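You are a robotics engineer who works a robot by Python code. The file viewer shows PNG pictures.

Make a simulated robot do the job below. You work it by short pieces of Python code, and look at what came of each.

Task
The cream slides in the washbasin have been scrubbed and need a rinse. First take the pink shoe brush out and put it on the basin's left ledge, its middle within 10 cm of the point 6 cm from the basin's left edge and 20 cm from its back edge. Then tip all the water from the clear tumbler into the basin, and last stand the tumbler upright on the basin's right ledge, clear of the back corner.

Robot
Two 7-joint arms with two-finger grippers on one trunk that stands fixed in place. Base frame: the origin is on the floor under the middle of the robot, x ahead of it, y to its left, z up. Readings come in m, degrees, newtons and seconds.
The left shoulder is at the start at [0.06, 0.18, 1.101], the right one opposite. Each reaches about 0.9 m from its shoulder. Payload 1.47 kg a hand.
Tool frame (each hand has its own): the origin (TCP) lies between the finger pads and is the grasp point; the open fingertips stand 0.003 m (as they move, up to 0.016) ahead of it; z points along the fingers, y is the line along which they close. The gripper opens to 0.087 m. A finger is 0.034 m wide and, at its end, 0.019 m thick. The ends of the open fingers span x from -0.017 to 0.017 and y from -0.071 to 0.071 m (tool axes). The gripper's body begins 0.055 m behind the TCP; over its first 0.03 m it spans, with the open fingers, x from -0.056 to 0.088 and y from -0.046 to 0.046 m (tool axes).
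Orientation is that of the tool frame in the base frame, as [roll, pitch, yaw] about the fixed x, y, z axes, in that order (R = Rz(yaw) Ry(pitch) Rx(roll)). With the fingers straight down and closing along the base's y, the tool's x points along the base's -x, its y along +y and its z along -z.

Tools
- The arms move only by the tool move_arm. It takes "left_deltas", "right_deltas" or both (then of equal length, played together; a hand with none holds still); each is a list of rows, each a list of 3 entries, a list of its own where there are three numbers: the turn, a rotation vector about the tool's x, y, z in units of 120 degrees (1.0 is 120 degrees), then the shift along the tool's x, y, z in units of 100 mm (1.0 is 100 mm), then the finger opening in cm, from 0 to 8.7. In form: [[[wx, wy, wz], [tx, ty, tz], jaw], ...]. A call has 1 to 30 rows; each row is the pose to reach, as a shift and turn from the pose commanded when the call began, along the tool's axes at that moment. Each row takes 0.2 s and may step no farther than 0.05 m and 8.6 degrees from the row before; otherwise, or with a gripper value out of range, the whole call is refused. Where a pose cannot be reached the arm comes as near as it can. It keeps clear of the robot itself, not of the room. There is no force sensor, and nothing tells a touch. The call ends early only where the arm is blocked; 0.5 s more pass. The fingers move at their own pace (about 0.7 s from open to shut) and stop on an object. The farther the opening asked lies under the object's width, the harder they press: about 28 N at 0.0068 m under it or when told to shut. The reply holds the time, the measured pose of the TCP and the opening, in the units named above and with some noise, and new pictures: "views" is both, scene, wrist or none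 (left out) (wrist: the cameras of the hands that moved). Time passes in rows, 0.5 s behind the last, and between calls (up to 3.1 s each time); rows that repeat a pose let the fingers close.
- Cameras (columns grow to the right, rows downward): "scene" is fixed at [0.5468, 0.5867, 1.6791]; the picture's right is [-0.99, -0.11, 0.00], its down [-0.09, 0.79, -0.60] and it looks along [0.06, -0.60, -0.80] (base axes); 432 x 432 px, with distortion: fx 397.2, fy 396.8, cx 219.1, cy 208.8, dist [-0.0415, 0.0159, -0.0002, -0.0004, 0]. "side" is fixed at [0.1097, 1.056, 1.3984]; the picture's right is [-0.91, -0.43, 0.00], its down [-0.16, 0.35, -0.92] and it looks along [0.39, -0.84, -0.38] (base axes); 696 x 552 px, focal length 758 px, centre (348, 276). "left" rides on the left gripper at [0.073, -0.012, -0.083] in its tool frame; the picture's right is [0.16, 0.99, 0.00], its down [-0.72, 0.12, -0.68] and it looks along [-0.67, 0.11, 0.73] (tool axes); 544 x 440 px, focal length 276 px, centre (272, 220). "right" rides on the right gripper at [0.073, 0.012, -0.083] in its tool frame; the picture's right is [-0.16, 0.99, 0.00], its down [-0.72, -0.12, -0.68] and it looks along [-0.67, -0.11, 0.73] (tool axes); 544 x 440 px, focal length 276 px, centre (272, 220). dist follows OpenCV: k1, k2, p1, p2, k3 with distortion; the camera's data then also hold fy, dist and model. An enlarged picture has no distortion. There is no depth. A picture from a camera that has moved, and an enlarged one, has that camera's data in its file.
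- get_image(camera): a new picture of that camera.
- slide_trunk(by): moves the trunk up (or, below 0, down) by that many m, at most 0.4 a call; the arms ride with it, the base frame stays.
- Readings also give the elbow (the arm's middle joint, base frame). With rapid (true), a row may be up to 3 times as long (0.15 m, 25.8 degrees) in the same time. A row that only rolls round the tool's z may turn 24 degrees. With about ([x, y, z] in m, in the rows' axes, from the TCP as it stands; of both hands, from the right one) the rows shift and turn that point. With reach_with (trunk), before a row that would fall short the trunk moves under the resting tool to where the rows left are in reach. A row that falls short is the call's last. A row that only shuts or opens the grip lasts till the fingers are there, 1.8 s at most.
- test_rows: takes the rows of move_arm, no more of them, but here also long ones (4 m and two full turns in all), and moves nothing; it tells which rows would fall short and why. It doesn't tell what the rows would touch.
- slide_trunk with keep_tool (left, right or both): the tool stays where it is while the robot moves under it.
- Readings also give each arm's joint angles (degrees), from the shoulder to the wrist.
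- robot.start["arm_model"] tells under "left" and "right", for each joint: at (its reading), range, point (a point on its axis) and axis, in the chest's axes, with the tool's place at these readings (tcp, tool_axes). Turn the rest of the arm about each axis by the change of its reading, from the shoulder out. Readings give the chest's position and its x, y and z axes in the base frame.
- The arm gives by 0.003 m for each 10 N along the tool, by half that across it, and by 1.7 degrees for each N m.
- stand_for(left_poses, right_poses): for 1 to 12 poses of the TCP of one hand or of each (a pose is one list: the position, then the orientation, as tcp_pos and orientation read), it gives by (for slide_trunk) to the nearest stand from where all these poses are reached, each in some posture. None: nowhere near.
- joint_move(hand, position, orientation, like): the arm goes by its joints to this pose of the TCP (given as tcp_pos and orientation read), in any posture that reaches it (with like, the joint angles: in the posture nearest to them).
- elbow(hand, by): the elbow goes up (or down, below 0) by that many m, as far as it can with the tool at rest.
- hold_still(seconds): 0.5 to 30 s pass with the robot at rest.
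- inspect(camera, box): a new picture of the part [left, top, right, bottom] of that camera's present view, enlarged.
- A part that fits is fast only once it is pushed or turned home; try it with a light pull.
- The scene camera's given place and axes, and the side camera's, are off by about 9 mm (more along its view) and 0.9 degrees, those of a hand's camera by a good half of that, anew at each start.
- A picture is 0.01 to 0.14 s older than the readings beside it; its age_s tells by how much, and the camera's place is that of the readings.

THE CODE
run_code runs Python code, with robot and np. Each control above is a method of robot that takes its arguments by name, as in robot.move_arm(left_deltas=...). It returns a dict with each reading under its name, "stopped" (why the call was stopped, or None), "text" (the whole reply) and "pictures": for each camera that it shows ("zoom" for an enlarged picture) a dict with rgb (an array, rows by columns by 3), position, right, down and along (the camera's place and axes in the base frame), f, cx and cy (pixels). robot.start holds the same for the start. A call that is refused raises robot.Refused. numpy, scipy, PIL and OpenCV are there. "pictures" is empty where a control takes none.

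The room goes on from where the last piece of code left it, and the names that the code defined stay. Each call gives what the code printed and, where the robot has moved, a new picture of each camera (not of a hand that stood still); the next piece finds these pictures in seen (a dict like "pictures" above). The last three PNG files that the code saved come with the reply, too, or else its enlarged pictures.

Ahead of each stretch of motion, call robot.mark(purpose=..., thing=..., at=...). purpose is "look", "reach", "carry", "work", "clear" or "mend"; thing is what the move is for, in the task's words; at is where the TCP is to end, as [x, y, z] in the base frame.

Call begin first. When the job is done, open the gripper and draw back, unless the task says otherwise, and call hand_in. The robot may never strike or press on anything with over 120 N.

Request:
begin()

```text
The code runs in /workdir/runs/start0.
time_s: 0.0
left_tcp_pos: [0.4905, 0.2269, 1.2067]
left_orientation: [180.0, 0.0, 180.0]
left_gripper_width: 0.0868
left_joint angles: [-6.2, 10.2, 1.7, 95.7, -20.6, 77.8, 12.9]
left_elbow: [0.163, 0.2919, 1.4361]
right_tcp_pos: [0.4657, -0.1779, 1.1472]
right_orientation: [179.9, 0.0, 180.0]
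right_gripper_width: 0.0867
right_joint angles: [-6.5, 10.2, 5.7, 108.4, -22.4, 67.5, 21.9]
right_elbow: [0.162, -0.2836, 1.4344]
trunk travel left (down, up): [-0.1, 0.13]
chest position: [0.0302, 0.0012, 1.1001]
chest axes: [[1.0, 0.0, 0.0], [0.0, 1.0, 0.0], [0.0, 0.0, 1.0]]
at 0 s; pictures: scene, right, left, side
```

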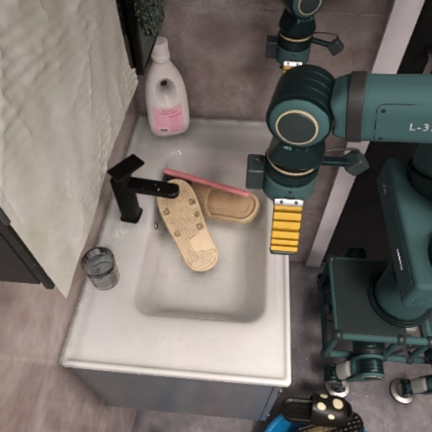

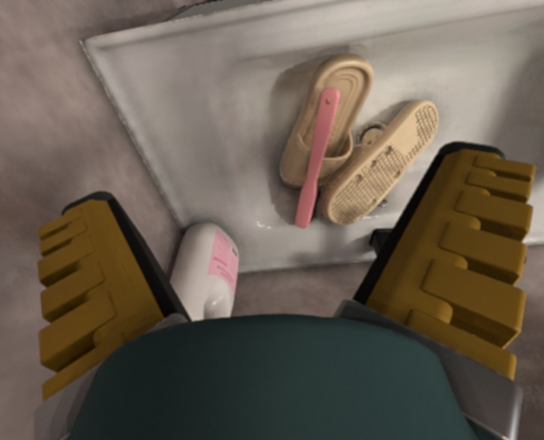

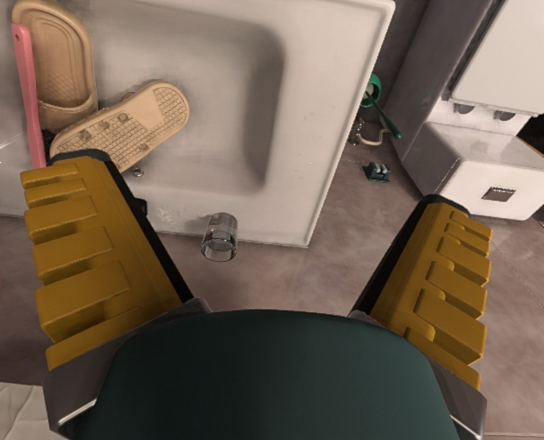

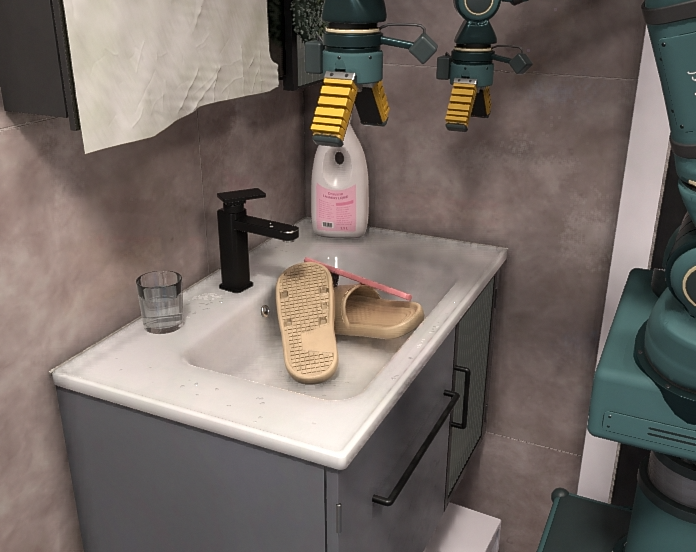

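```python
import numpy as np, json
from PIL import Image
s=robot.start
print(s.keys())
print(s.get('text'))
for k,v in s['pictures'].items():
    print(k,{a:(np.round(b,4).tolist() if a!='rgb' and not isinstance(b,str) else (b.shape if a=='rgb' else b)) for a,b in v.items()})
print(s['arm_model'])
P0=s['pictures']
for k in P0:
    im=Image.fromarray(P0[k]['rgb']); im.save(f'start_{k}.png')
for k,f in (('scene',3),('side',2),('right',2.5)):
    im=Image.fromarray(P0[k]['rgb']); im.resize((int(im.width*f),int(im.height*f)),Image.LANCZOS).save(f'big_{k}.png')
```

```text
dict_keys(['stopped', 'text', 'time_s', 'left_tcp_pos', 'left_orientation', 'left_gripper_width', 'left_joint angles', 'left_elbow', 'right_tcp_pos', 'right_orientation', 'right_gripper_width', 'right_joint angles', 'right_elbow', 'trunk travel left (down, up)', 'chest position', 'chest axes', 'pictures', 'arm_model'])
time_s: 0.0
left_tcp_pos: [0.4905, 0.2269, 1.2067]
left_orientation: [180.0, 0.0, 180.0]
left_gripper_width: 0.0868
left_joint angles: [-6.2, 10.2, 1.7, 95.7, -20.6, 77.8, 12.9]
left_elbow: [0.163, 0.2919, 1.4361]
right_tcp_pos: [0.4657, -0.1779, 1.1472]
right_orientation: [179.9, 0.0, 180.0]
right_gripper_width: 0.0867
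right_joint angles: [-6.5, 10.2, 5.7, 108.4, -22.4, 67.5, 21.9]
right_elbow: [0.162, -0.2836, 1.4344]
trunk travel left (down, up): [-0.1, 0.13]
chest position: [0.0302, 0.0012, 1.1001]
chest axes: [[1.0, 0.0, 0.0], [0.0, 1.0, 0.0], [0.0, 0.0, 1.0]]
scene {'position': [0.5468, 0.5867, 1.6791], 'right': [-0.9942, -0.1074, 0.0], 'down': [-0.0856, 0.7922, -0.6043], 'along': [0.0649, -0.6008, -0.7968], 'f': 397.2, 'cx': 219.1, 'cy': 208.8, 'fy': 396.8, 'dist': [-0.0415, 0.0159, -0.0002, -0.0004, 0.0], 'model': 'radial', 'age_s': 0.096, 'rgb': (432, 432, 3)}
right {'position': [0.3917, -0.1658, 1.2306], 'right': [0.1589, 0.9873, -0.0001], 'down': [0.7244, -0.1166, 0.6794], 'along': [0.6708, -0.108, -0.7337], 'f': 276.2, 'cx': 272.0, 'cy': 220.0, 'age_s': 0.039, 'rgb': (440, 544, 3)}
left {'position': [0.4192, 0.2143, 1.2892], 'right': [-0.1572, 0.9875, 0.0001], 'down': [0.724, 0.1152, 0.6802], 'along': [0.6717, 0.107, -0.7331], 'f': 276.2, 'cx': 272.0, 'cy': 220.0, 'age_s': 0.048, 'rgb': (440, 544, 3)}
side {'position': [0.1097, 1.056, 1.3984], 'right': [-0.9052, -0.4251, 0.0], 'down': [-0.1635, 0.3481, -0.9231], 'along': [0.3924, -0.8355, -0.3846], 'f': 758.3, 'cx': 348.0, 'cy': 276.0, 'age_s': 0.048, 'rgb': (552, 696, 3)}
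{'left': {'at': [-6.17, 10.19, 1.66, 95.71, -20.64, 77.76, 12.89], 'range': [[-129.0, 129.0], [-84.0, 118.0], [-147.0, 147.0], [2.0, 147.0], [-164.0, 164.0], [-115.0, 115.0], [-172.0, 172.0]], 'point': [[0.03, 0.1229, -0.1556], [0.03, 0.1797, 0.0], [0.0492, 0.2146, 0.1017], [0.1306, 0.289, 0.3344], [0.2432, 0.2768, 0.346], [0.4609, 0.227, 0.2976], [0.4609, 0.227, 0.2276]], 'axis': [[0.0, 0.3429, 0.9394], [0.1075, 0.9339, -0.3409], [-0.1758, -0.3196, -0.9311], [0.1359, 0.9289, -0.3445], [-0.9527, 0.218, 0.2119], [0.223, 0.9748, -0.0001], [-0.0001, 0.0001, 1.0]], 'slides': [False, False, False, False, False, False, False], 'tcp': [0.4609, 0.227, 0.1052], 'tool_axes': [[-1.0, 0.0, -0.0001], [0.0, 1.0, -0.0001], [0.0001, -0.0001, -1.0]]}, 'right': {'at': [-6.52, 10.24, 5.67, 108.39, -22.37, 67.46, 21.9], 'range': [[-129.0, 129.0], [-84.0, 118.0], [-147.0, 147.0], [2.0, 147.0], [-164.0, 164.0], [-115.0, 115.0], [-172.0, 172.0]], 'point': [[0.03, -0.1229, -0.1556], [0.03, -0.1797, 0.0], [0.0493, -0.2145, 0.1017], [0.1304, -0.286, 0.3355], [0.2402, -0.2572, 0.3263], [0.436, -0.1785, 0.2387], [0.436, -0.1785, 0.1687]], 'axis': [[0.0, 0.3429, -0.9394], [-0.1135, 0.9333, 0.3407], [0.1766, -0.3185, 0.9313], [-0.2095, 0.9124, 0.3517], [0.8569, 0.3446, -0.3833], [-0.373, 0.9278, 0.0003], [-0.0001, 0.0003, -1.0]], 'slides': [False, False, False, False, False, False, False], 'tcp': [0.436, -0.1784, 0.0463], 'tool_axes': [[-1.0, 0.0, 0.0001], [0.0, 1.0, 0.0002], [-0.0001, 0.0003, -1.0]]}}
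at 0 s; pictures: big_scene.png, big_side.png, big_right.png
```

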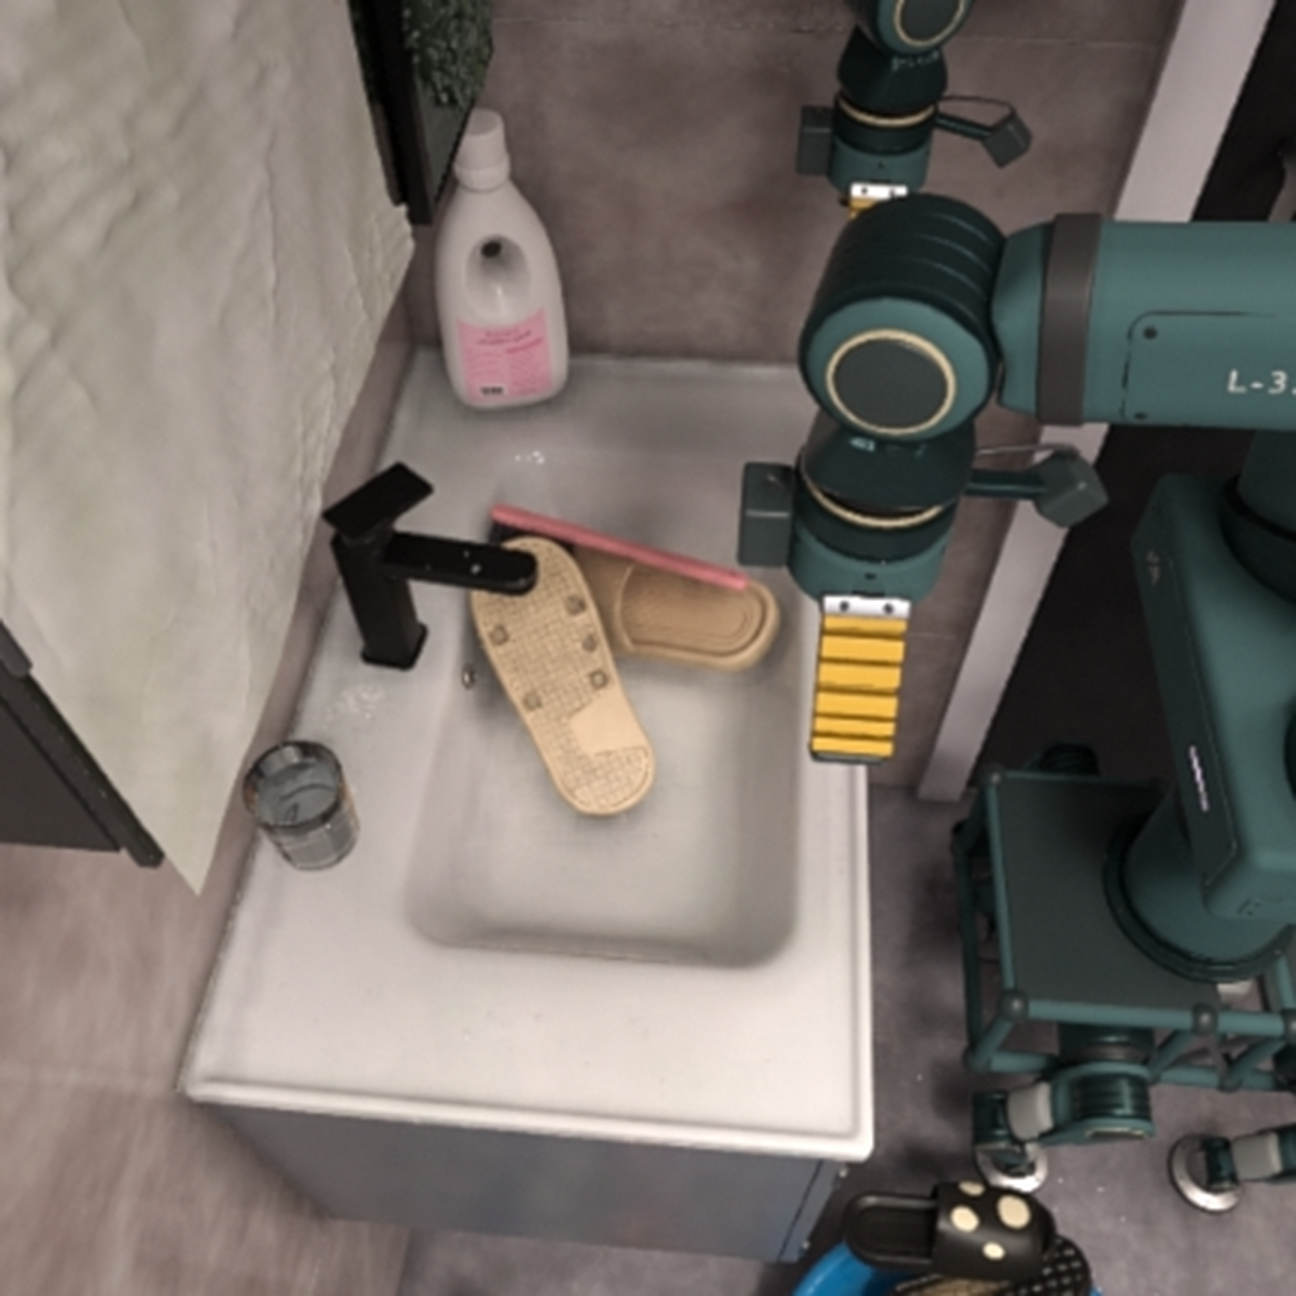

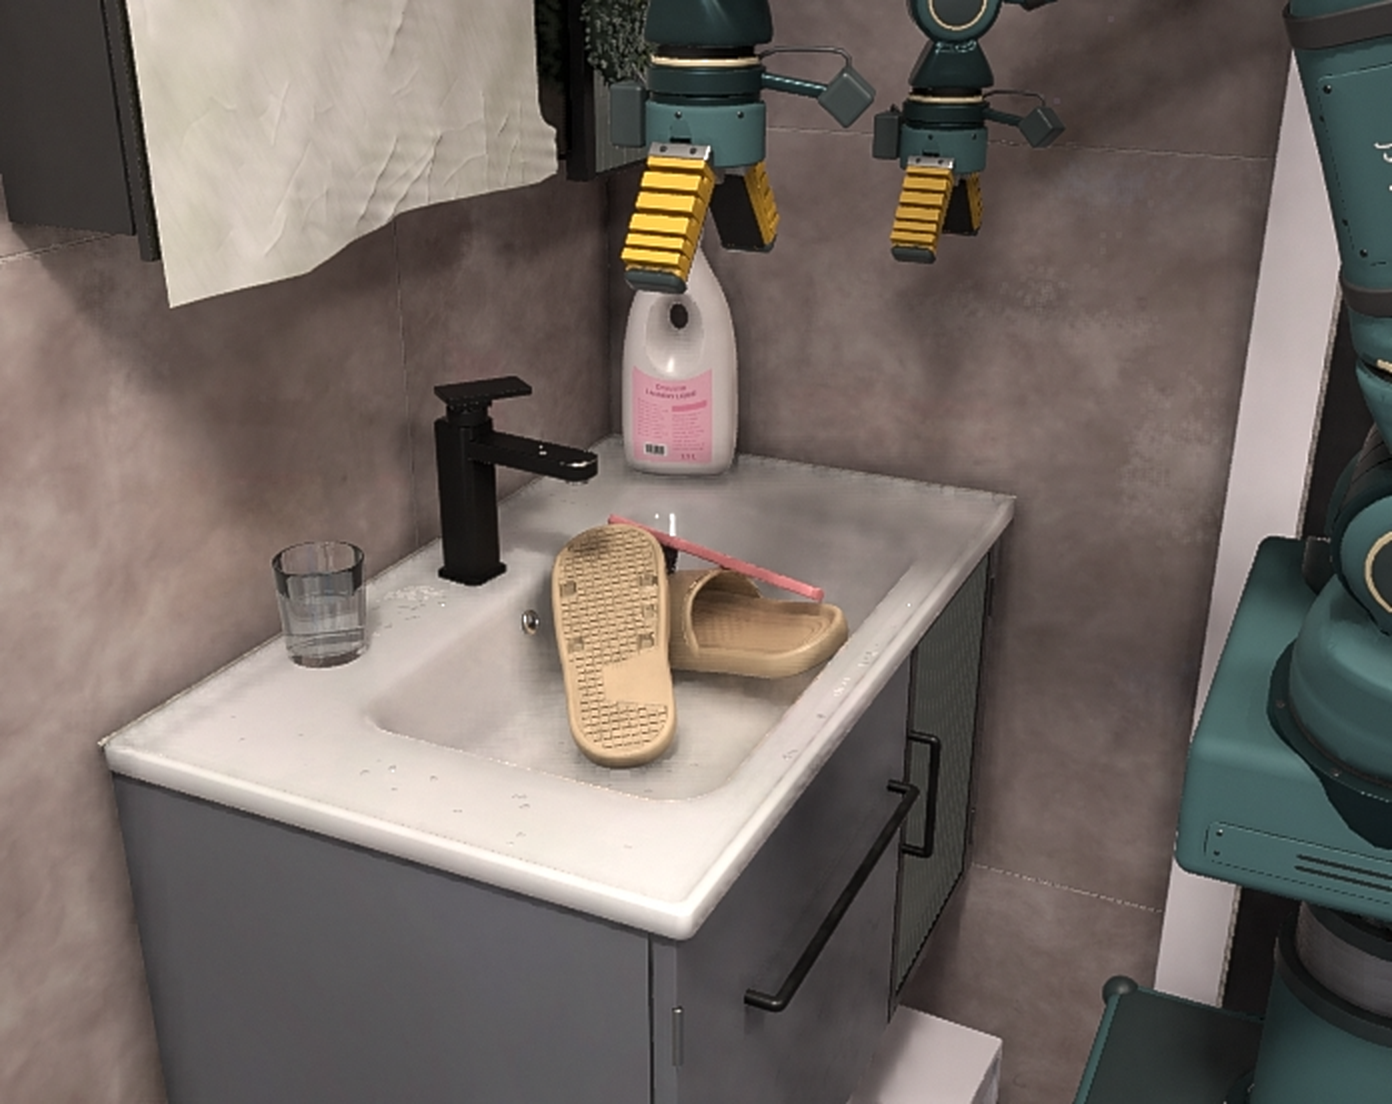

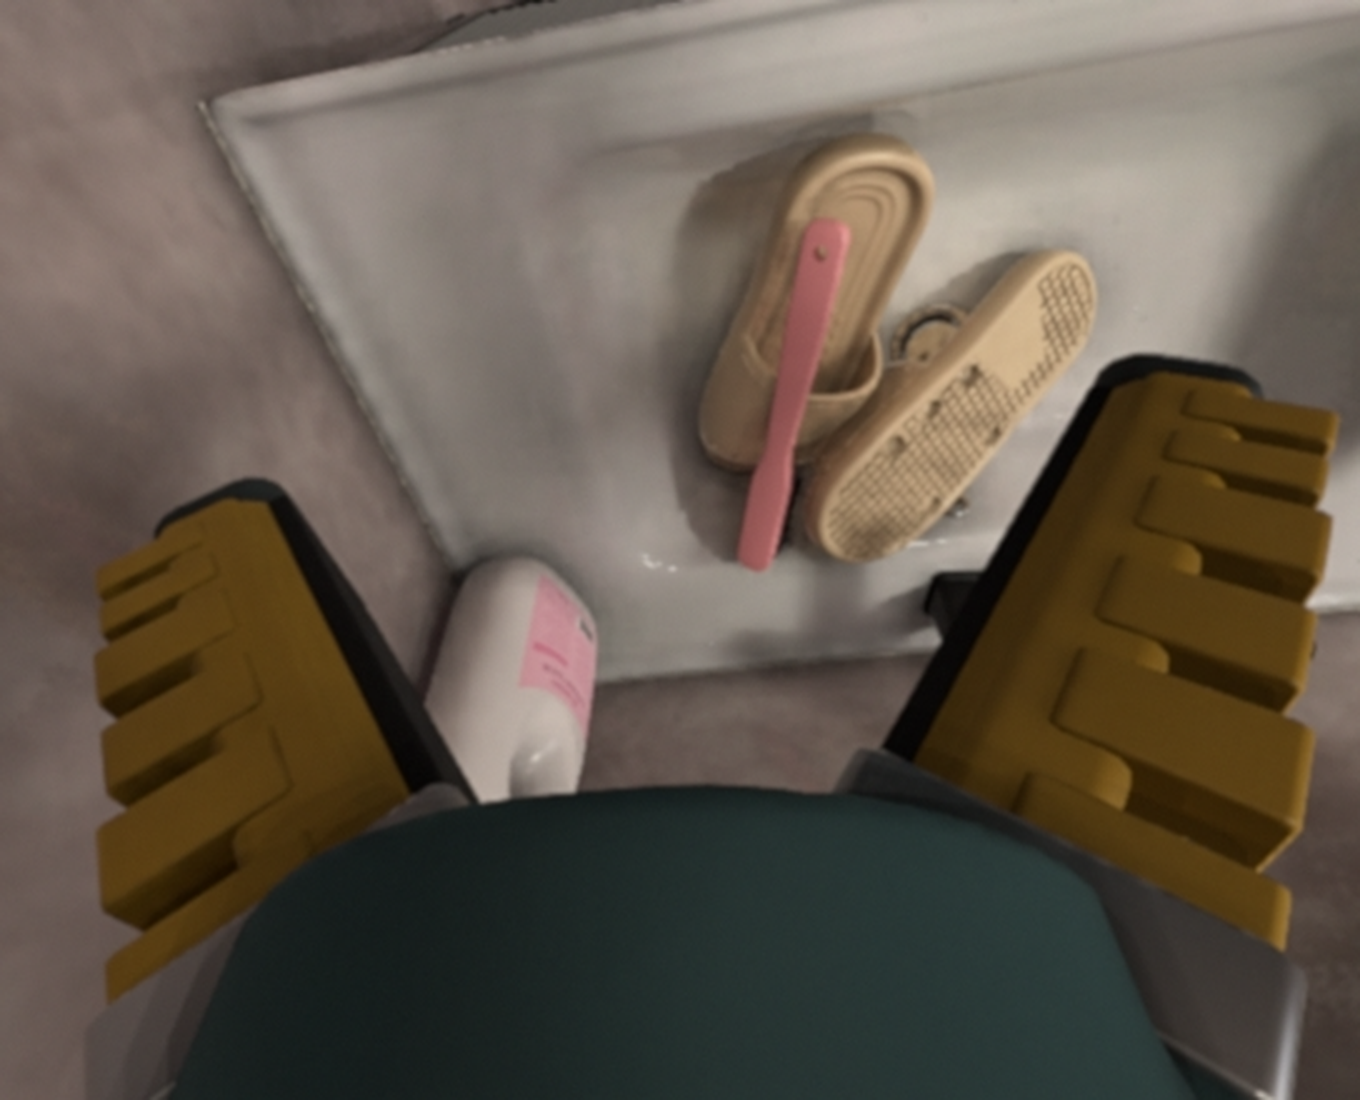

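```python
Z={}
def zoom(name,cam,box):
    r=robot.inspect(camera=cam,box=box)
    p=r['pictures']['zoom']; Z[name]=p
    Image.fromarray(p['rgb']).save(name+'.png')
    print(name,p['rgb'].shape,{a:np.round(b,4).tolist() for a,b in p.items() if a not in('rgb','model')})
    return p
zoom('z_side_brush','side',[270,230,440,365])
zoom('z_scene_brush','scene',[150,150,270,270])
zoom('z_right_brush','right',[240,50,440,250])
```

```text
z_side_brush (552, 696, 3) {'position': [0.1097, 1.056, 1.3984], 'right': [-0.9052, -0.4251, 0.0], 'down': [-0.1635, 0.3481, -0.9231], 'along': [0.3924, -0.8355, -0.3846], 'f': 3100.6, 'cx': 319.4, 'cy': 188.1, 'age_s': 0.048}
z_scene_brush (432, 432, 3) {'position': [0.5468, 0.5867, 1.6791], 'right': [-0.9942, -0.1074, 0.0], 'down': [-0.0856, 0.7922, -0.6043], 'along': [0.0649, -0.6008, -0.7968], 'f': 1425.4, 'cx': 248.6, 'cy': 211.7, 'age_s': 0.096}
z_right_brush (440, 544, 3) {'position': [0.3917, -0.1658, 1.2306], 'right': [0.1589, 0.9873, -0.0001], 'down': [0.7244, -0.1166, 0.6794], 'along': [0.6708, -0.108, -0.7337], 'f': 607.7, 'cx': 122.4, 'cy': 374.0, 'age_s': 0.039}
at 0 s; pictures: z_side_brush.png, z_scene_brush.png, z_right_brush.png
```

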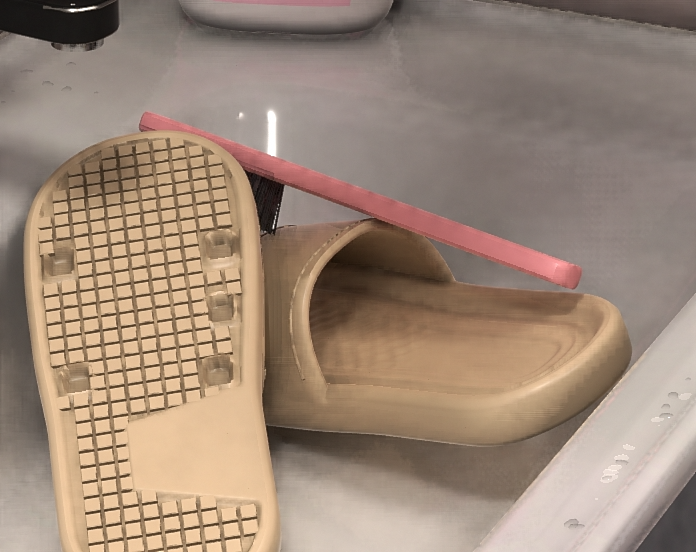

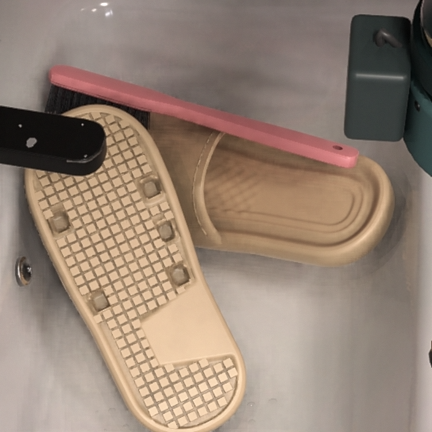

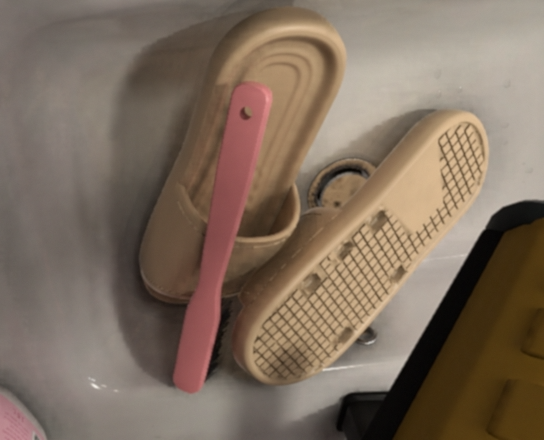

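```python
zoom('z_side_glass','side',[100,245,220,355])
zoom('z_scene_glass','scene',[60,225,145,310])
zoom('z_left_glass','left',[170,190,270,290])
```

```text
z_side_glass (552, 696, 3) {'position': [0.1097, 1.056, 1.3984], 'right': [-0.9052, -0.4251, 0.0], 'down': [-0.1635, 0.3481, -0.9231], 'along': [0.3924, -0.8355, -0.3846], 'f': 3805.3, 'cx': 1291.4, 'cy': 155.6, 'age_s': 0.048}
z_scene_glass (432, 432, 3) {'position': [0.5468, 0.5867, 1.6791], 'right': [-0.9942, -0.1074, 0.0], 'down': [-0.0856, 0.7922, -0.6043], 'along': [0.0649, -0.6008, -0.7968], 'f': 1990.8, 'cx': 803.8, 'cy': -80.7, 'age_s': 0.096}
z_left_glass (440, 544, 3) {'position': [0.4192, 0.2143, 1.2892], 'right': [-0.1572, 0.9875, 0.0001], 'down': [0.724, 0.1152, 0.6802], 'along': [0.6717, 0.107, -0.7331], 'f': 1215.4, 'cx': 500.8, 'cy': 132.0, 'age_s': 0.048}
at 0 s; pictures: z_side_glass.png, z_scene_glass.png, z_left_glass.png
```

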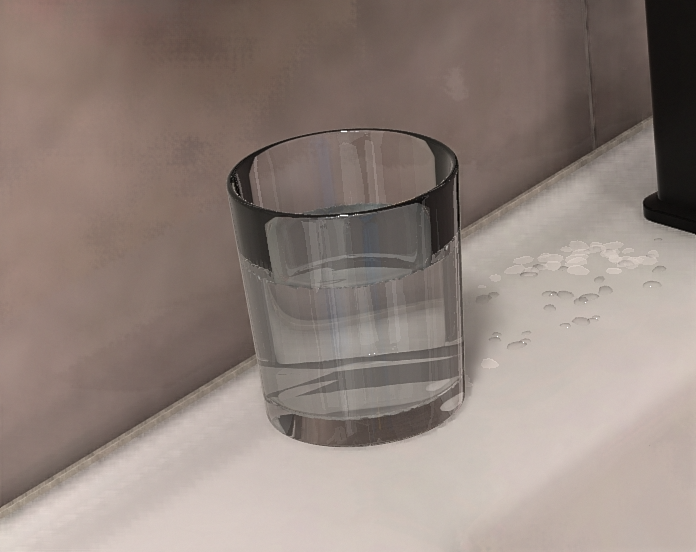

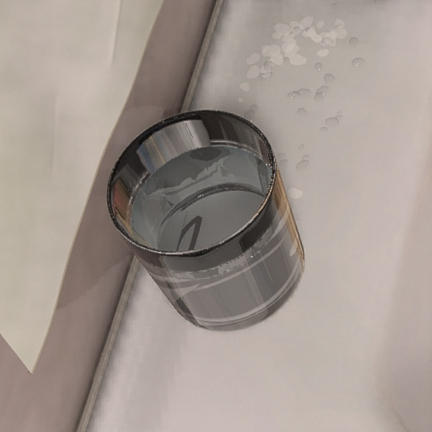

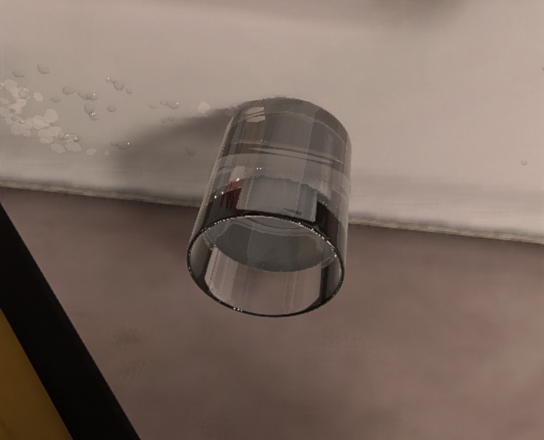

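```python
zoom('z_side_L','side',[30,290,390,490])
zoom('z_side_R','side',[200,100,530,350])
zoom('z_scene_L','scene',[50,200,310,432])
```

```text
z_side_L (552, 696, 3) {'position': [0.1097, 1.056, 1.3984], 'right': [-0.9052, -0.4251, 0.0], 'down': [-0.1635, 0.3481, -0.9231], 'along': [0.3924, -0.8355, -0.3846], 'f': 1466.1, 'cx': 614.8, 'cy': 55.6, 'age_s': 0.048}
z_side_R (552, 696, 3) {'position': [0.1097, 1.056, 1.3984], 'right': [-0.9052, -0.4251, 0.0], 'down': [-0.1635, 0.3481, -0.9231], 'along': [0.3924, -0.8355, -0.3846], 'f': 1599.3, 'cx': 312.1, 'cy': 383.6, 'age_s': 0.048}
z_scene_L (432, 432, 3) {'position': [0.5468, 0.5867, 1.6791], 'right': [-0.9942, -0.1074, 0.0], 'down': [-0.0856, 0.7922, -0.6043], 'along': [0.0649, -0.6008, -0.7968], 'f': 649.4, 'cx': 281.0, 'cy': 56.5, 'age_s': 0.096}
at 0 s; pictures: z_side_L.png, z_side_R.png, z_scene_L.png
```

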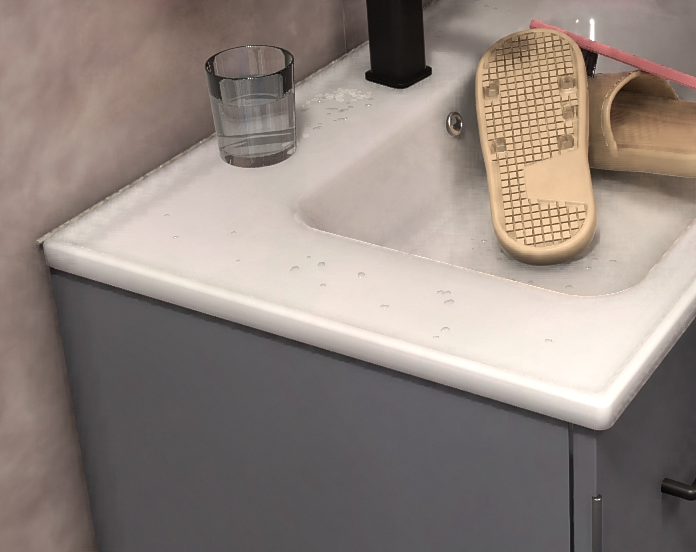

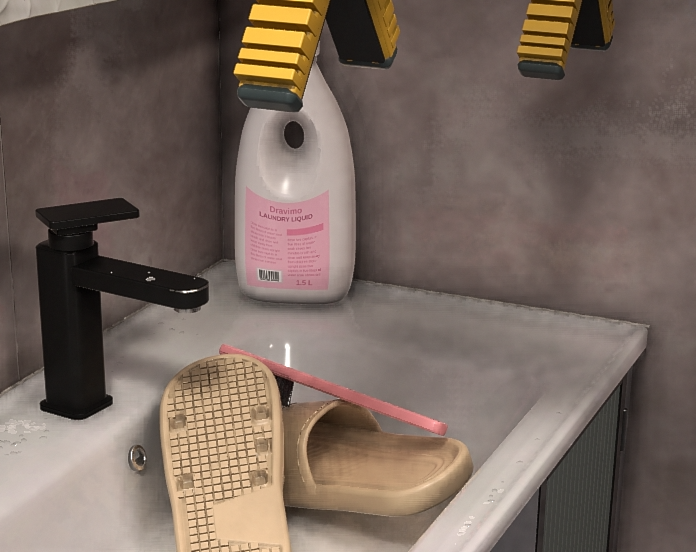

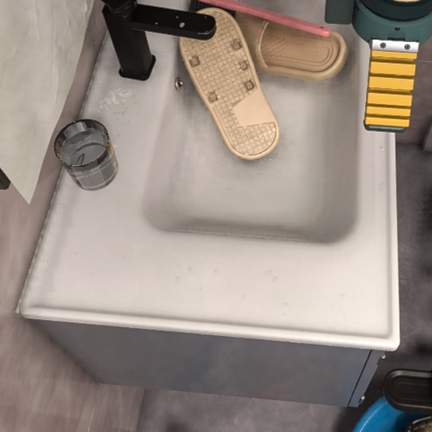

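```python
zoom('z_scene_R','scene',[90,10,310,230])
zoom('z_left_all','left',[0,0,420,340])
zoom('z_right_all','right',[60,0,460,330])
```

```text
z_scene_R (432, 432, 3) {'position': [0.5468, 0.5867, 1.6791], 'right': [-0.9942, -0.1074, 0.0], 'down': [-0.0856, 0.7922, -0.6043], 'along': [0.0649, -0.6008, -0.7968], 'f': 769.9, 'cx': 253.4, 'cy': 390.5, 'age_s': 0.096}
z_left_all (440, 544, 3) {'position': [0.4192, 0.2143, 1.2892], 'right': [-0.1572, 0.9875, 0.0001], 'down': [0.724, 0.1152, 0.6802], 'along': [0.6717, 0.107, -0.7331], 'f': 357.5, 'cx': 352.0, 'cy': 284.7, 'age_s': 0.048}
z_right_all (440, 544, 3) {'position': [0.3917, -0.1658, 1.2306], 'right': [0.1589, 0.9873, -0.0001], 'down': [0.7244, -0.1166, 0.6794], 'along': [0.6708, -0.108, -0.7337], 'f': 368.3, 'cx': 288.0, 'cy': 293.3, 'age_s': 0.039}
at 0 s; pictures: z_scene_R.png, z_left_all.png, z_right_all.png
```

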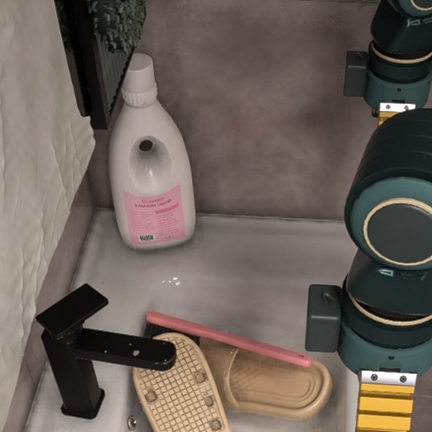

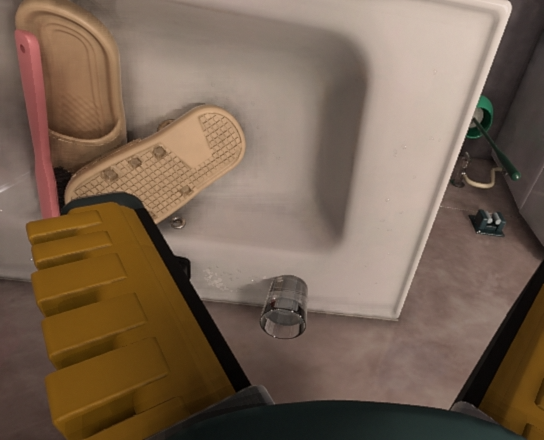

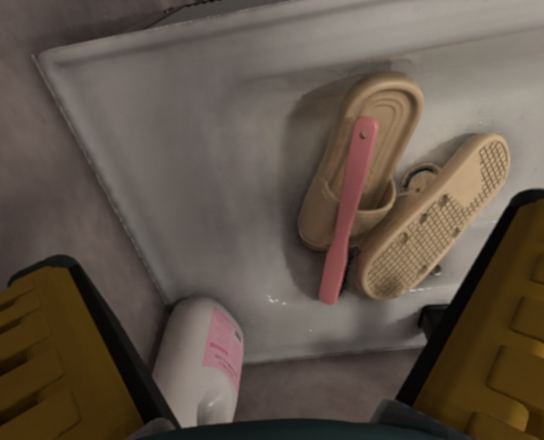

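```python
import cv2
from scipy.spatial.transform import Rotation as Rot
np.set_printoptions(precision=4,suppress=True,linewidth=160)
def ray(p,u,v):
    if 'dist' in p and p['dist'] is not None and np.any(p['dist']):
        K=np.array([[p['f'],0,p['cx']],[0,p.get('fy',p['f']),p['cy']],[0,0,1.]])
        x,y=cv2.undistortPoints(np.array([[[u,v]]],float),K,np.array(p['dist'],float))[0,0]
    else:
        x=(u-p['cx'])/p['f']; y=(v-p['cy'])/p.get('fy',p['f'])
    d=np.array(p['right'])*x+np.array(p['down'])*y+np.array(p['along'])
    return np.array(p['position'],float),d/np.linalg.norm(d)
def proj(p,X):
    X=np.atleast_2d(X)-np.array(p['position'])
    c=np.stack([X@np.array(p['right']),X@np.array(p['down']),X@np.array(p['along'])],1)
    x=c[:,0]/c[:,2];y=c[:,1]/c[:,2]
    if 'dist' in p and p['dist'] is not None and np.any(p['dist']):
        k1,k2,p1,p2,k3=p['dist'];r2=x*x+y*y;g=1+k1*r2+k2*r2**2+k3*r2**3
        x,y=x*g+2*p1*x*y+p2*(r2+2*x*x),y*g+p1*(r2+2*y*y)+2*p2*x*y
    return np.stack([x*p['f']+p['cx'],y*p.get('fy',p['f'])+p['cy']],1)
def tri(obs):
    A=np.zeros((3,3));b=np.zeros(3);R=[]
    for p,u,v in obs:
        o,d=ray(p,u,v);M=np.eye(3)-np.outer(d,d);A+=M;b+=M@o;R.append((o,M))
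    X=np.linalg.solve(A,b)
    return X,np.array([np.linalg.norm(M@(X-o)) for o,M in R])
def onz(p,u,v,z):
    o,d=ray(p,u,v);return o+d*(z-o[2])/d[2]
obs={
'brush_hole':[(Z['z_right_brush'],247,112.5),(Z['z_scene_brush'],337.5,147.5),(Z['z_left_all'],22,49)],
'brush_tail':[(Z['z_right_brush'],254,85),(Z['z_scene_brush'],355,153),(Z['z_side_brush'],577,268),(Z['z_left_all'],24,33)],
'brush_head':[(Z['z_right_brush'],187,390),(Z['z_scene_brush'],53,70),(Z['z_side_brush'],143,115)],
'rim':[(Z['z_side_glass'],343.5,172),(Z['z_scene_glass'],192,182),(Z['z_left_glass'],266,265.5)],
'backleft':[(Z['z_side_L'],38,243),(Z['z_scene_L'],17,312),(Z['z_left_all'],398,320)],
'frontleft':[(Z['z_side_L'],607,407),(Z['z_scene_L'],397,340),(Z['z_left_all'],508,3)],
'frontright':[(Z['z_side_R'],649,325),(Z['z_right_all'],34,55)],
'backright':[(Z['z_side_R'],222,260),(Z['z_scene_R'],95,207)],
'overflow':[(Z['z_side_L'],454,124),(Z['z_scene_brush'],23,271),(Z['z_left_all'],178,222),(Z['z_right_brush'],367,336)],
'drop':[(Z['z_side_glass'],490,363),(Z['z_scene_glass'],295,193),(Z['z_left_glass'],204,107)],
'drop2':[(Z['z_side_glass'],652,285),(Z['z_scene_glass'],358,62),(Z['z_left_glass'],43,69)],
'sheet_corner':[(P0['side'],85.5,153),(P0['scene'],66,297.5)],
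'cab_corner':[(P0['side'],76,130),(P0['scene'],51,287)],
'spout_end':[(Z['z_side_R'],207,285),(Z['z_scene_R'],175,349)],
'lever_fl':[(Z['z_side_R'],138,209),(Z['z_scene_R'],108,298)],
'lever_fr':[(Z['z_side_R'],122,198),(Z['z_scene_R'],86,283)],
'lever_bl':[(Z['z_side_R'],51,221),(Z['z_scene_R'],54,335)],
'lever_br':[(Z['z_side_R'],35,209),(Z['z_scene_R'],36,316)],
'bottle_hole':[(Z['z_side_R'],294,134),(Z['z_scene_R'],146,145)],
'barcode':[(Z['z_side_R'],269,275),(Z['z_scene_R'],147,238),(Z['z_right_all'],237,337)],
'sheet_r':[(P0['side'],278,86),(P0['scene'],138,80)],
'cab_r':[(P0['side'],288,90),(P0['scene'],140,74)],
}
for k,o in obs.items():
    X,e=tri(o);print(k,X,e*1000)
```

```text
brush_hole [ 0.5473 -0.1136  0.8421] [7.4145 6.8746 4.1984]
brush_tail [ 0.5323 -0.1079  0.844 ] [8.3422 8.2192 2.6469 1.1727]
brush_head [ 0.7795 -0.1683  0.8482] [7.2872 6.0238 7.5107]
rim [0.8552 0.1793 0.9247] [5.1373 7.9366 5.038 ]
backleft [0.8977 0.382  0.8498] [4.4457 7.7673 5.4392]
frontleft [0.4317 0.3719 0.8468] [4.1708 2.6788 1.995 ]
frontright [ 0.4255 -0.3912  0.8578] [4.6027 4.6027]
backright [ 0.9076 -0.3928  0.8528] [9.106 9.106]
overflow [ 0.7741 -0.0042  0.8063] [4.6987 7.4533 5.451  4.4334]
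drop [0.8375 0.137  0.8431] [4.7446 7.8023 5.0412]
drop2 [0.825  0.0607 0.8429] [4.5457 7.7575 4.7687]
sheet_corner [0.7733 0.3841 1.1862] [2.1503 2.1503]
cab_corner [0.7852 0.3827 1.2124] [2.4862 2.4862]
spout_end [0.6997 0.0056 0.9811] [4.26 4.26]
lever_fl [ 0.7813 -0.0275  1.0247] [4.5266 4.5266]
lever_fr [ 0.8123 -0.0507  1.0239] [5.8192 5.8192]
lever_bl [0.8271 0.0349 1.0254] [6.739 6.739]
lever_br [0.8568 0.0104 1.0256] [4.7237 4.7237]
bottle_hole [ 0.7959 -0.3451  1.0135] [8.1147 8.1147]
barcode [ 0.8032 -0.3083  0.8716] [8.6868 8.8472 5.1271]
sheet_r [ 0.7827 -0.0879  1.1985] [3.4031 3.4031]
cab_r [ 0.7892 -0.1302  1.1847] [5.0994 5.0994]
at 0 s; pictures: none, as the robot has not moved
```

```python
zoom('z_side_fL','side',[290,50,410,160])
zoom('z_side_fR','side',[420,50,536,142])
zoom('z_scene_fL','scene',[245,180,325,260])
```

```text
z_side_fL (552, 696, 3) {'position': [0.1097, 1.056, 1.3984], 'right': [-0.9052, -0.4251, 0.0], 'down': [-0.1635, 0.3481, -0.9231], 'along': [0.3924, -0.8355, -0.3846], 'f': 3805.3, 'cx': 338.0, 'cy': 1134.1, 'age_s': 0.048}
z_side_fR (552, 696, 3) {'position': [0.1097, 1.056, 1.3984], 'right': [-0.9052, -0.4251, 0.0], 'down': [-0.1635, 0.3481, -0.9231], 'along': [0.3924, -0.8355, -0.3846], 'f': 4549.8, 'cx': -432.0, 'cy': 1356.0, 'age_s': 0.048}
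z_scene_fL (432, 432, 3) {'position': [0.5468, 0.5867, 1.6791], 'right': [-0.9942, -0.1074, 0.0], 'down': [-0.0856, 0.7922, -0.6043], 'along': [0.0649, -0.6008, -0.7968], 'f': 2132.8, 'cx': -139.1, 'cy': 155.4, 'age_s': 0.096}
at 0 s; pictures: z_side_fL.png, z_side_fR.png, z_scene_fL.png
```

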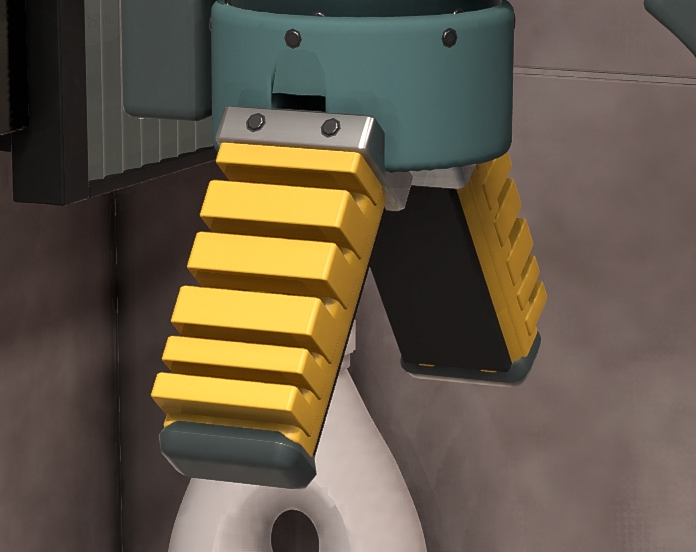

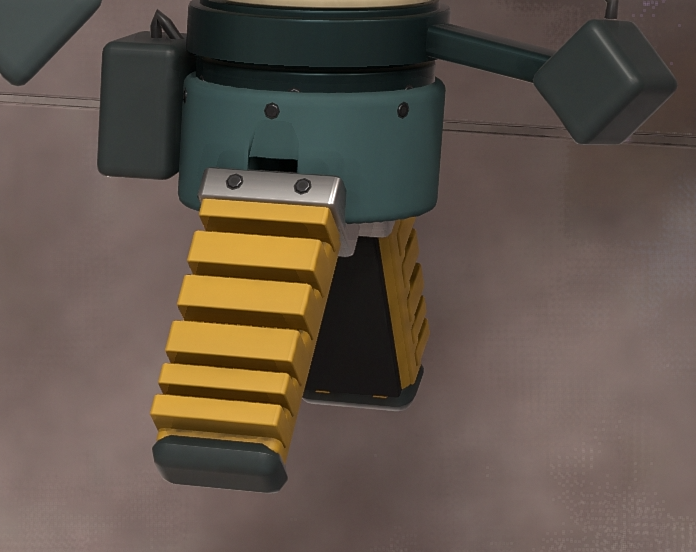

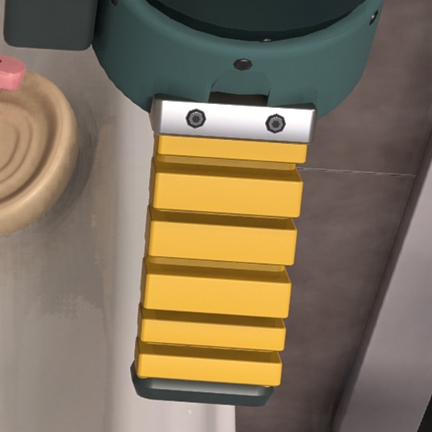

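```python
zoom('z_left_sole','left',[40,60,200,190])
zoom('z_right_sole','right',[300,90,460,230])
zoom('z_scene_sole','scene',[145,170,245,275])
```

```text
z_left_sole (440, 544, 3) {'position': [0.4192, 0.2143, 1.2892], 'right': [-0.1572, 0.9875, 0.0001], 'down': [0.724, 0.1152, 0.6802], 'along': [0.6717, 0.107, -0.7331], 'f': 934.9, 'cx': 786.5, 'cy': 541.5, 'age_s': 0.048}
z_right_sole (440, 544, 3) {'position': [0.3917, -0.1658, 1.2306], 'right': [0.1589, 0.9873, -0.0001], 'down': [0.7244, -0.1166, 0.6794], 'along': [0.6708, -0.108, -0.7337], 'f': 868.1, 'cx': -67.4, 'cy': 408.6, 'age_s': 0.039}
z_scene_sole (432, 432, 3) {'position': [0.5468, 0.5867, 1.6791], 'right': [-0.9942, -0.1074, 0.0], 'down': [-0.0856, 0.7922, -0.6043], 'along': [0.0649, -0.6008, -0.7968], 'f': 1628.7, 'cx': 315.1, 'cy': 159.4, 'age_s': 0.096}
at 0 s; pictures: z_left_sole.png, z_right_sole.png, z_scene_sole.png
```

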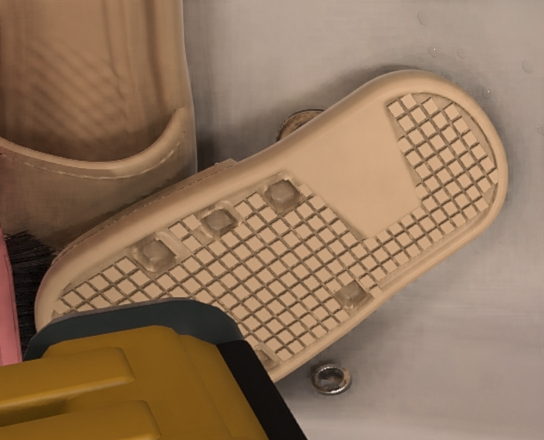

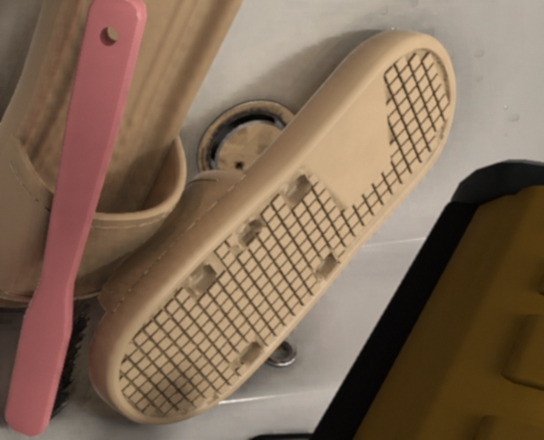

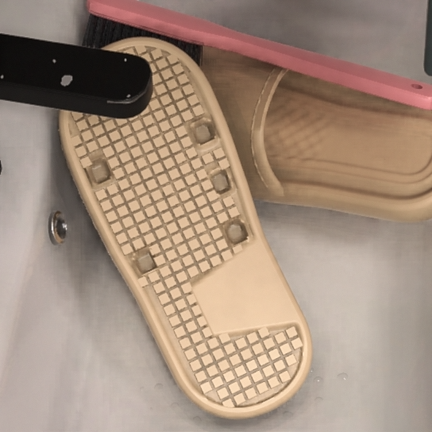

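```python
from scipy.optimize import least_squares
def pose(r,h):
    return np.array(r[h+'_tcp_pos']),Rot.from_euler('xyz',r[h+'_orientation'],degrees=True).as_matrix()
pL0,RL0=pose(s,'left');pR0,RR0=pose(s,'right')
def camname(n): return n.split('_')[1]
for n,p in Z.items(): p['cam']=camname(n)
for n,p in P0.items(): p['cam']=n
SIG={'scene':(0.007,0.6),'side':(0.007,0.6),'left':(0.0035,0.35),'right':(0.0035,0.35)}
CAMS=list(SIG)
def corr(p,C):
    d=C[p['cam']]
    Rc=np.stack([p['right'],p['down'],p['along']],1)
    R2=Rc@Rot.from_rotvec(d[3:]).as_matrix()
    q=dict(p);q['position']=np.array(p['position'])+Rc@d[:3];q['right'],q['down'],q['along']=R2[:,0],R2[:,1],R2[:,2]
    return q
F={
'hole':[(Z['z_right_sole'],109,35),(Z['z_scene_sole'],416.5,87.5),(Z['z_left_all'],22,49)],
'rim':obs['rim'],'overflow':[(Z['z_side_L'],454,124),(Z['z_scene_sole'],58,228),(Z['z_left_sole'],331,378),(Z['z_right_sole'],280,352)],
'drop':obs['drop'],'drop2':obs['drop2'],
'sA':[(Z['z_left_sole'],363,239),(Z['z_right_sole'],342,210),(Z['z_scene_sole'],191,284),(Z['z_side_brush'],128,421)],
'sB':[(Z['z_left_sole'],387,103),(Z['z_right_sole'],385,75),(Z['z_scene_sole'],298,323),(Z['z_side_brush'],257,503)],
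'sC':[(Z['z_left_sole'],419,204),(Z['z_right_sole'],388,169),(Z['z_scene_sole'],214,335),(Z['z_side_brush'],134,489)],
'barcode':obs['barcode'],'bottle_hole':obs['bottle_hole'],'sheet':obs['sheet_corner'],
'backleft':obs['backleft'],'frontright':obs['frontright'],
'lever_fl':obs['lever_fl'],'lever_br':obs['lever_br'],
}
W={'backleft':0.4,'frontright':0.4,'bottle_hole':0.3,'sheet':0.6,'lever_fl':0.4,'lever_br':0.4,'barcode':0.6,'hole':0.7}
# robot marks: (picture,u,v,hand pose, which)
RM=[(Z['z_side_fL'],256,122,pL0,RL0,'b',-1),(Z['z_side_fL'],331,127,pL0,RL0,'b',1),
    (Z['z_side_fR'],235,181,pR0,RR0,'b',-1),(Z['z_side_fR'],303,186,pR0,RR0,'b',1),
    (Z['z_scene_fL'],196,118.5,pL0,RL0,'b',-1),(Z['z_scene_fL'],276,123,pL0,RL0,'b',1),
    (Z['z_side_fL'],293,38,pL0,RL0,'c',0),(Z['z_side_fR'],272,110,pR0,RR0,'c',0),(Z['z_scene_fL'],243,64,pL0,RL0,'c',0),
    (Z['z_side_fL'],449,37,pL0,RL0,'d',0),(Z['z_side_fR'],403,110,pR0,RR0,'d',0),(Z['z_scene_fL'],374,16,pL0,RL0,'d',0)]
def angres(q,u,v,X):
    o,d=ray(q,u,v);w=X-o;dist=np.linalg.norm(w);e=w/dist-d
    return np.array([e@q['right'],e@q['down']]),dist
def solveBA(F,verbose=True):
    names=list(F);X0=np.concatenate([tri(F[n])[0] for n in names])
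    def unpack(x):
        C={c:x[6*i:6*i+6] for i,c in enumerate(CAMS)};return C,x[24:30],x[30:].reshape(-1,3)
    def res(x):
        C,g,X=unpack(x);r=[]
        for c in CAMS: r+=list(C[c][:3]/SIG[c][0])+list(C[c][3:]/np.radians(SIG[c][1]))
        for n,Xi in zip(names,X):
            for p,u,v in F[n]:
                e,dist=angres(corr(p,C),u,v,Xi);r+=list(e/np.hypot(1.5/p['f'],0.0005/dist)*W.get(n,1))
        for p,u,v,pp,RR,w,sg in RM:
            loc={'b':[sg*g[0],g[1],g[2]],'c':[0,g[3],g[4]],'d':[g[3]*np.sin(g[5]),g[3]*np.cos(g[5]),g[4]]}[w]
            e,dist=angres(corr(p,C),u,v,pp+RR@np.array(loc));r+=list(e*dist/0.0007)
        r.append((g[5]-np.radians(60))/0.01)
        return np.array(r)
    x0=np.concatenate([np.zeros(24),[0.009,0.04,-0.065,0.036,-0.085,1.05],X0])
    S=least_squares(res,x0,loss='soft_l1',x_scale=0.01)
    C,g,X=unpack(S.x)
    if verbose:
        print('cost',S.cost,len(S.fun),'g',g)
        for c in CAMS: print(c,C[c][:3]*1000,np.degrees(C[c][3:]))
        for n in names:
            Xi,e=tri([(corr(p,C),u,v) for p,u,v in F[n]]);print(n,Xi,e*1000)
    return C
C=solveBA(F)
def T(o): return tri([(corr(p,C),u,v) for p,u,v in o])
print()
for k,o in obs.items():
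    X,e=T(o);print(k,X,e*1000)
```

```text
cost 9.817727306519306 137 g [ 0.0094  0.036  -0.0706  0.0348 -0.0893  1.0469]
scene [-0.8645 -1.8191  8.094 ] [0.0466 0.3651 1.1181]
side [ 6.4369 -3.7978 -0.946 ] [-0.3332 -0.2145 -0.1386]
left [1.2209 0.4801 0.3863] [-0.1039  0.1273  0.1019]
right [-0.1686  3.7368  3.6181] [-0.1505 -0.01   -0.0335]
hole [ 0.5472 -0.1135  0.843 ] [1.5104 0.8076 1.389 ]
rim [0.8531 0.1775 0.9252] [0.2391 0.2318 0.2363]
overflow [ 0.7735 -0.0062  0.8057] [0.3449 0.1569 0.6394 0.2731]
drop [0.8359 0.1353 0.843 ] [0.2386 0.2528 0.178 ]
drop2 [0.8228 0.0596 0.8427] [0.354  0.0614 0.3034]
sA [0.6836 0.0217 0.7943] [0.7052 0.7513 0.3453 0.2777]
sB [0.6137 0.0378 0.7795] [0.7488 0.2715 1.1822 0.6555]
sC [0.6668 0.0492 0.7796] [0.6828 2.2064 0.9579 0.6705]
barcode [ 0.7974 -0.3067  0.8745] [0.4875 2.3503 1.9114]
bottle_hole [ 0.7885 -0.3462  1.0115] [0.2865 0.2865]
sheet [0.7763 0.3749 1.1818] [0.341 0.341]
backleft [0.8981 0.3788 0.8495] [0.8756 1.2257 0.8183]
frontright [ 0.4294 -0.3982  0.8501] [1.5932 1.5932]
lever_fl [ 0.7791 -0.0351  1.0201] [0.5196 0.5196]
lever_br [ 0.8568 -0.0003  1.0195] [0.8373 0.8373]

brush_hole [ 0.547  -0.113   0.8443] [1.6456 0.7929 1.025 ]
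brush_tail [ 0.5322 -0.1084  0.8424] [1.8931 2.5588 1.3774 1.5042]
brush_head [ 0.7762 -0.1696  0.8496] [1.2139 1.4844 2.4995]
rim [0.8531 0.1775 0.9252] [0.2391 0.2318 0.2363]
backleft [0.8981 0.3788 0.8495] [0.8756 1.2257 0.8183]
frontleft [0.4322 0.3715 0.8459] [1.422  2.6529 1.8243]
frontright [ 0.4294 -0.3982  0.8501] [1.5932 1.5932]
backright [ 0.9033 -0.4019  0.8467] [0.0204 0.0204]
overflow [ 0.7735 -0.0056  0.8066] [0.6644 0.686  1.3675 1.254 ]
drop [0.8359 0.1353 0.843 ] [0.2386 0.2528 0.178 ]
drop2 [0.8228 0.0596 0.8427] [0.354  0.0614 0.3034]
sheet_corner [0.7763 0.3749 1.1818] [0.341 0.341]
cab_corner [0.7881 0.3734 1.2083] [0.2069 0.2069]
spout_end [ 0.6975 -0.0007  0.9767] [0.424 0.424]
lever_fl [ 0.7791 -0.0351  1.0201] [0.5196 0.5196]
lever_fr [ 0.8103 -0.0591  1.019 ] [0.2587 0.2587]
lever_bl [0.8272 0.0246 1.0194] [1.6924 1.6924]
lever_br [ 0.8568 -0.0003  1.0195] [0.8373 0.8373]
bottle_hole [ 0.7885 -0.3462  1.0115] [0.2865 0.2865]
barcode [ 0.7974 -0.3067  0.8745] [0.4875 2.3503 1.9114]
sheet_r [ 0.7771 -0.0903  1.1965] [2.3551 2.3551]
cab_r [ 0.7832 -0.1325  1.1827] [1.0617 1.0617]
at 0 s; pictures: none, as the robot has not moved
```

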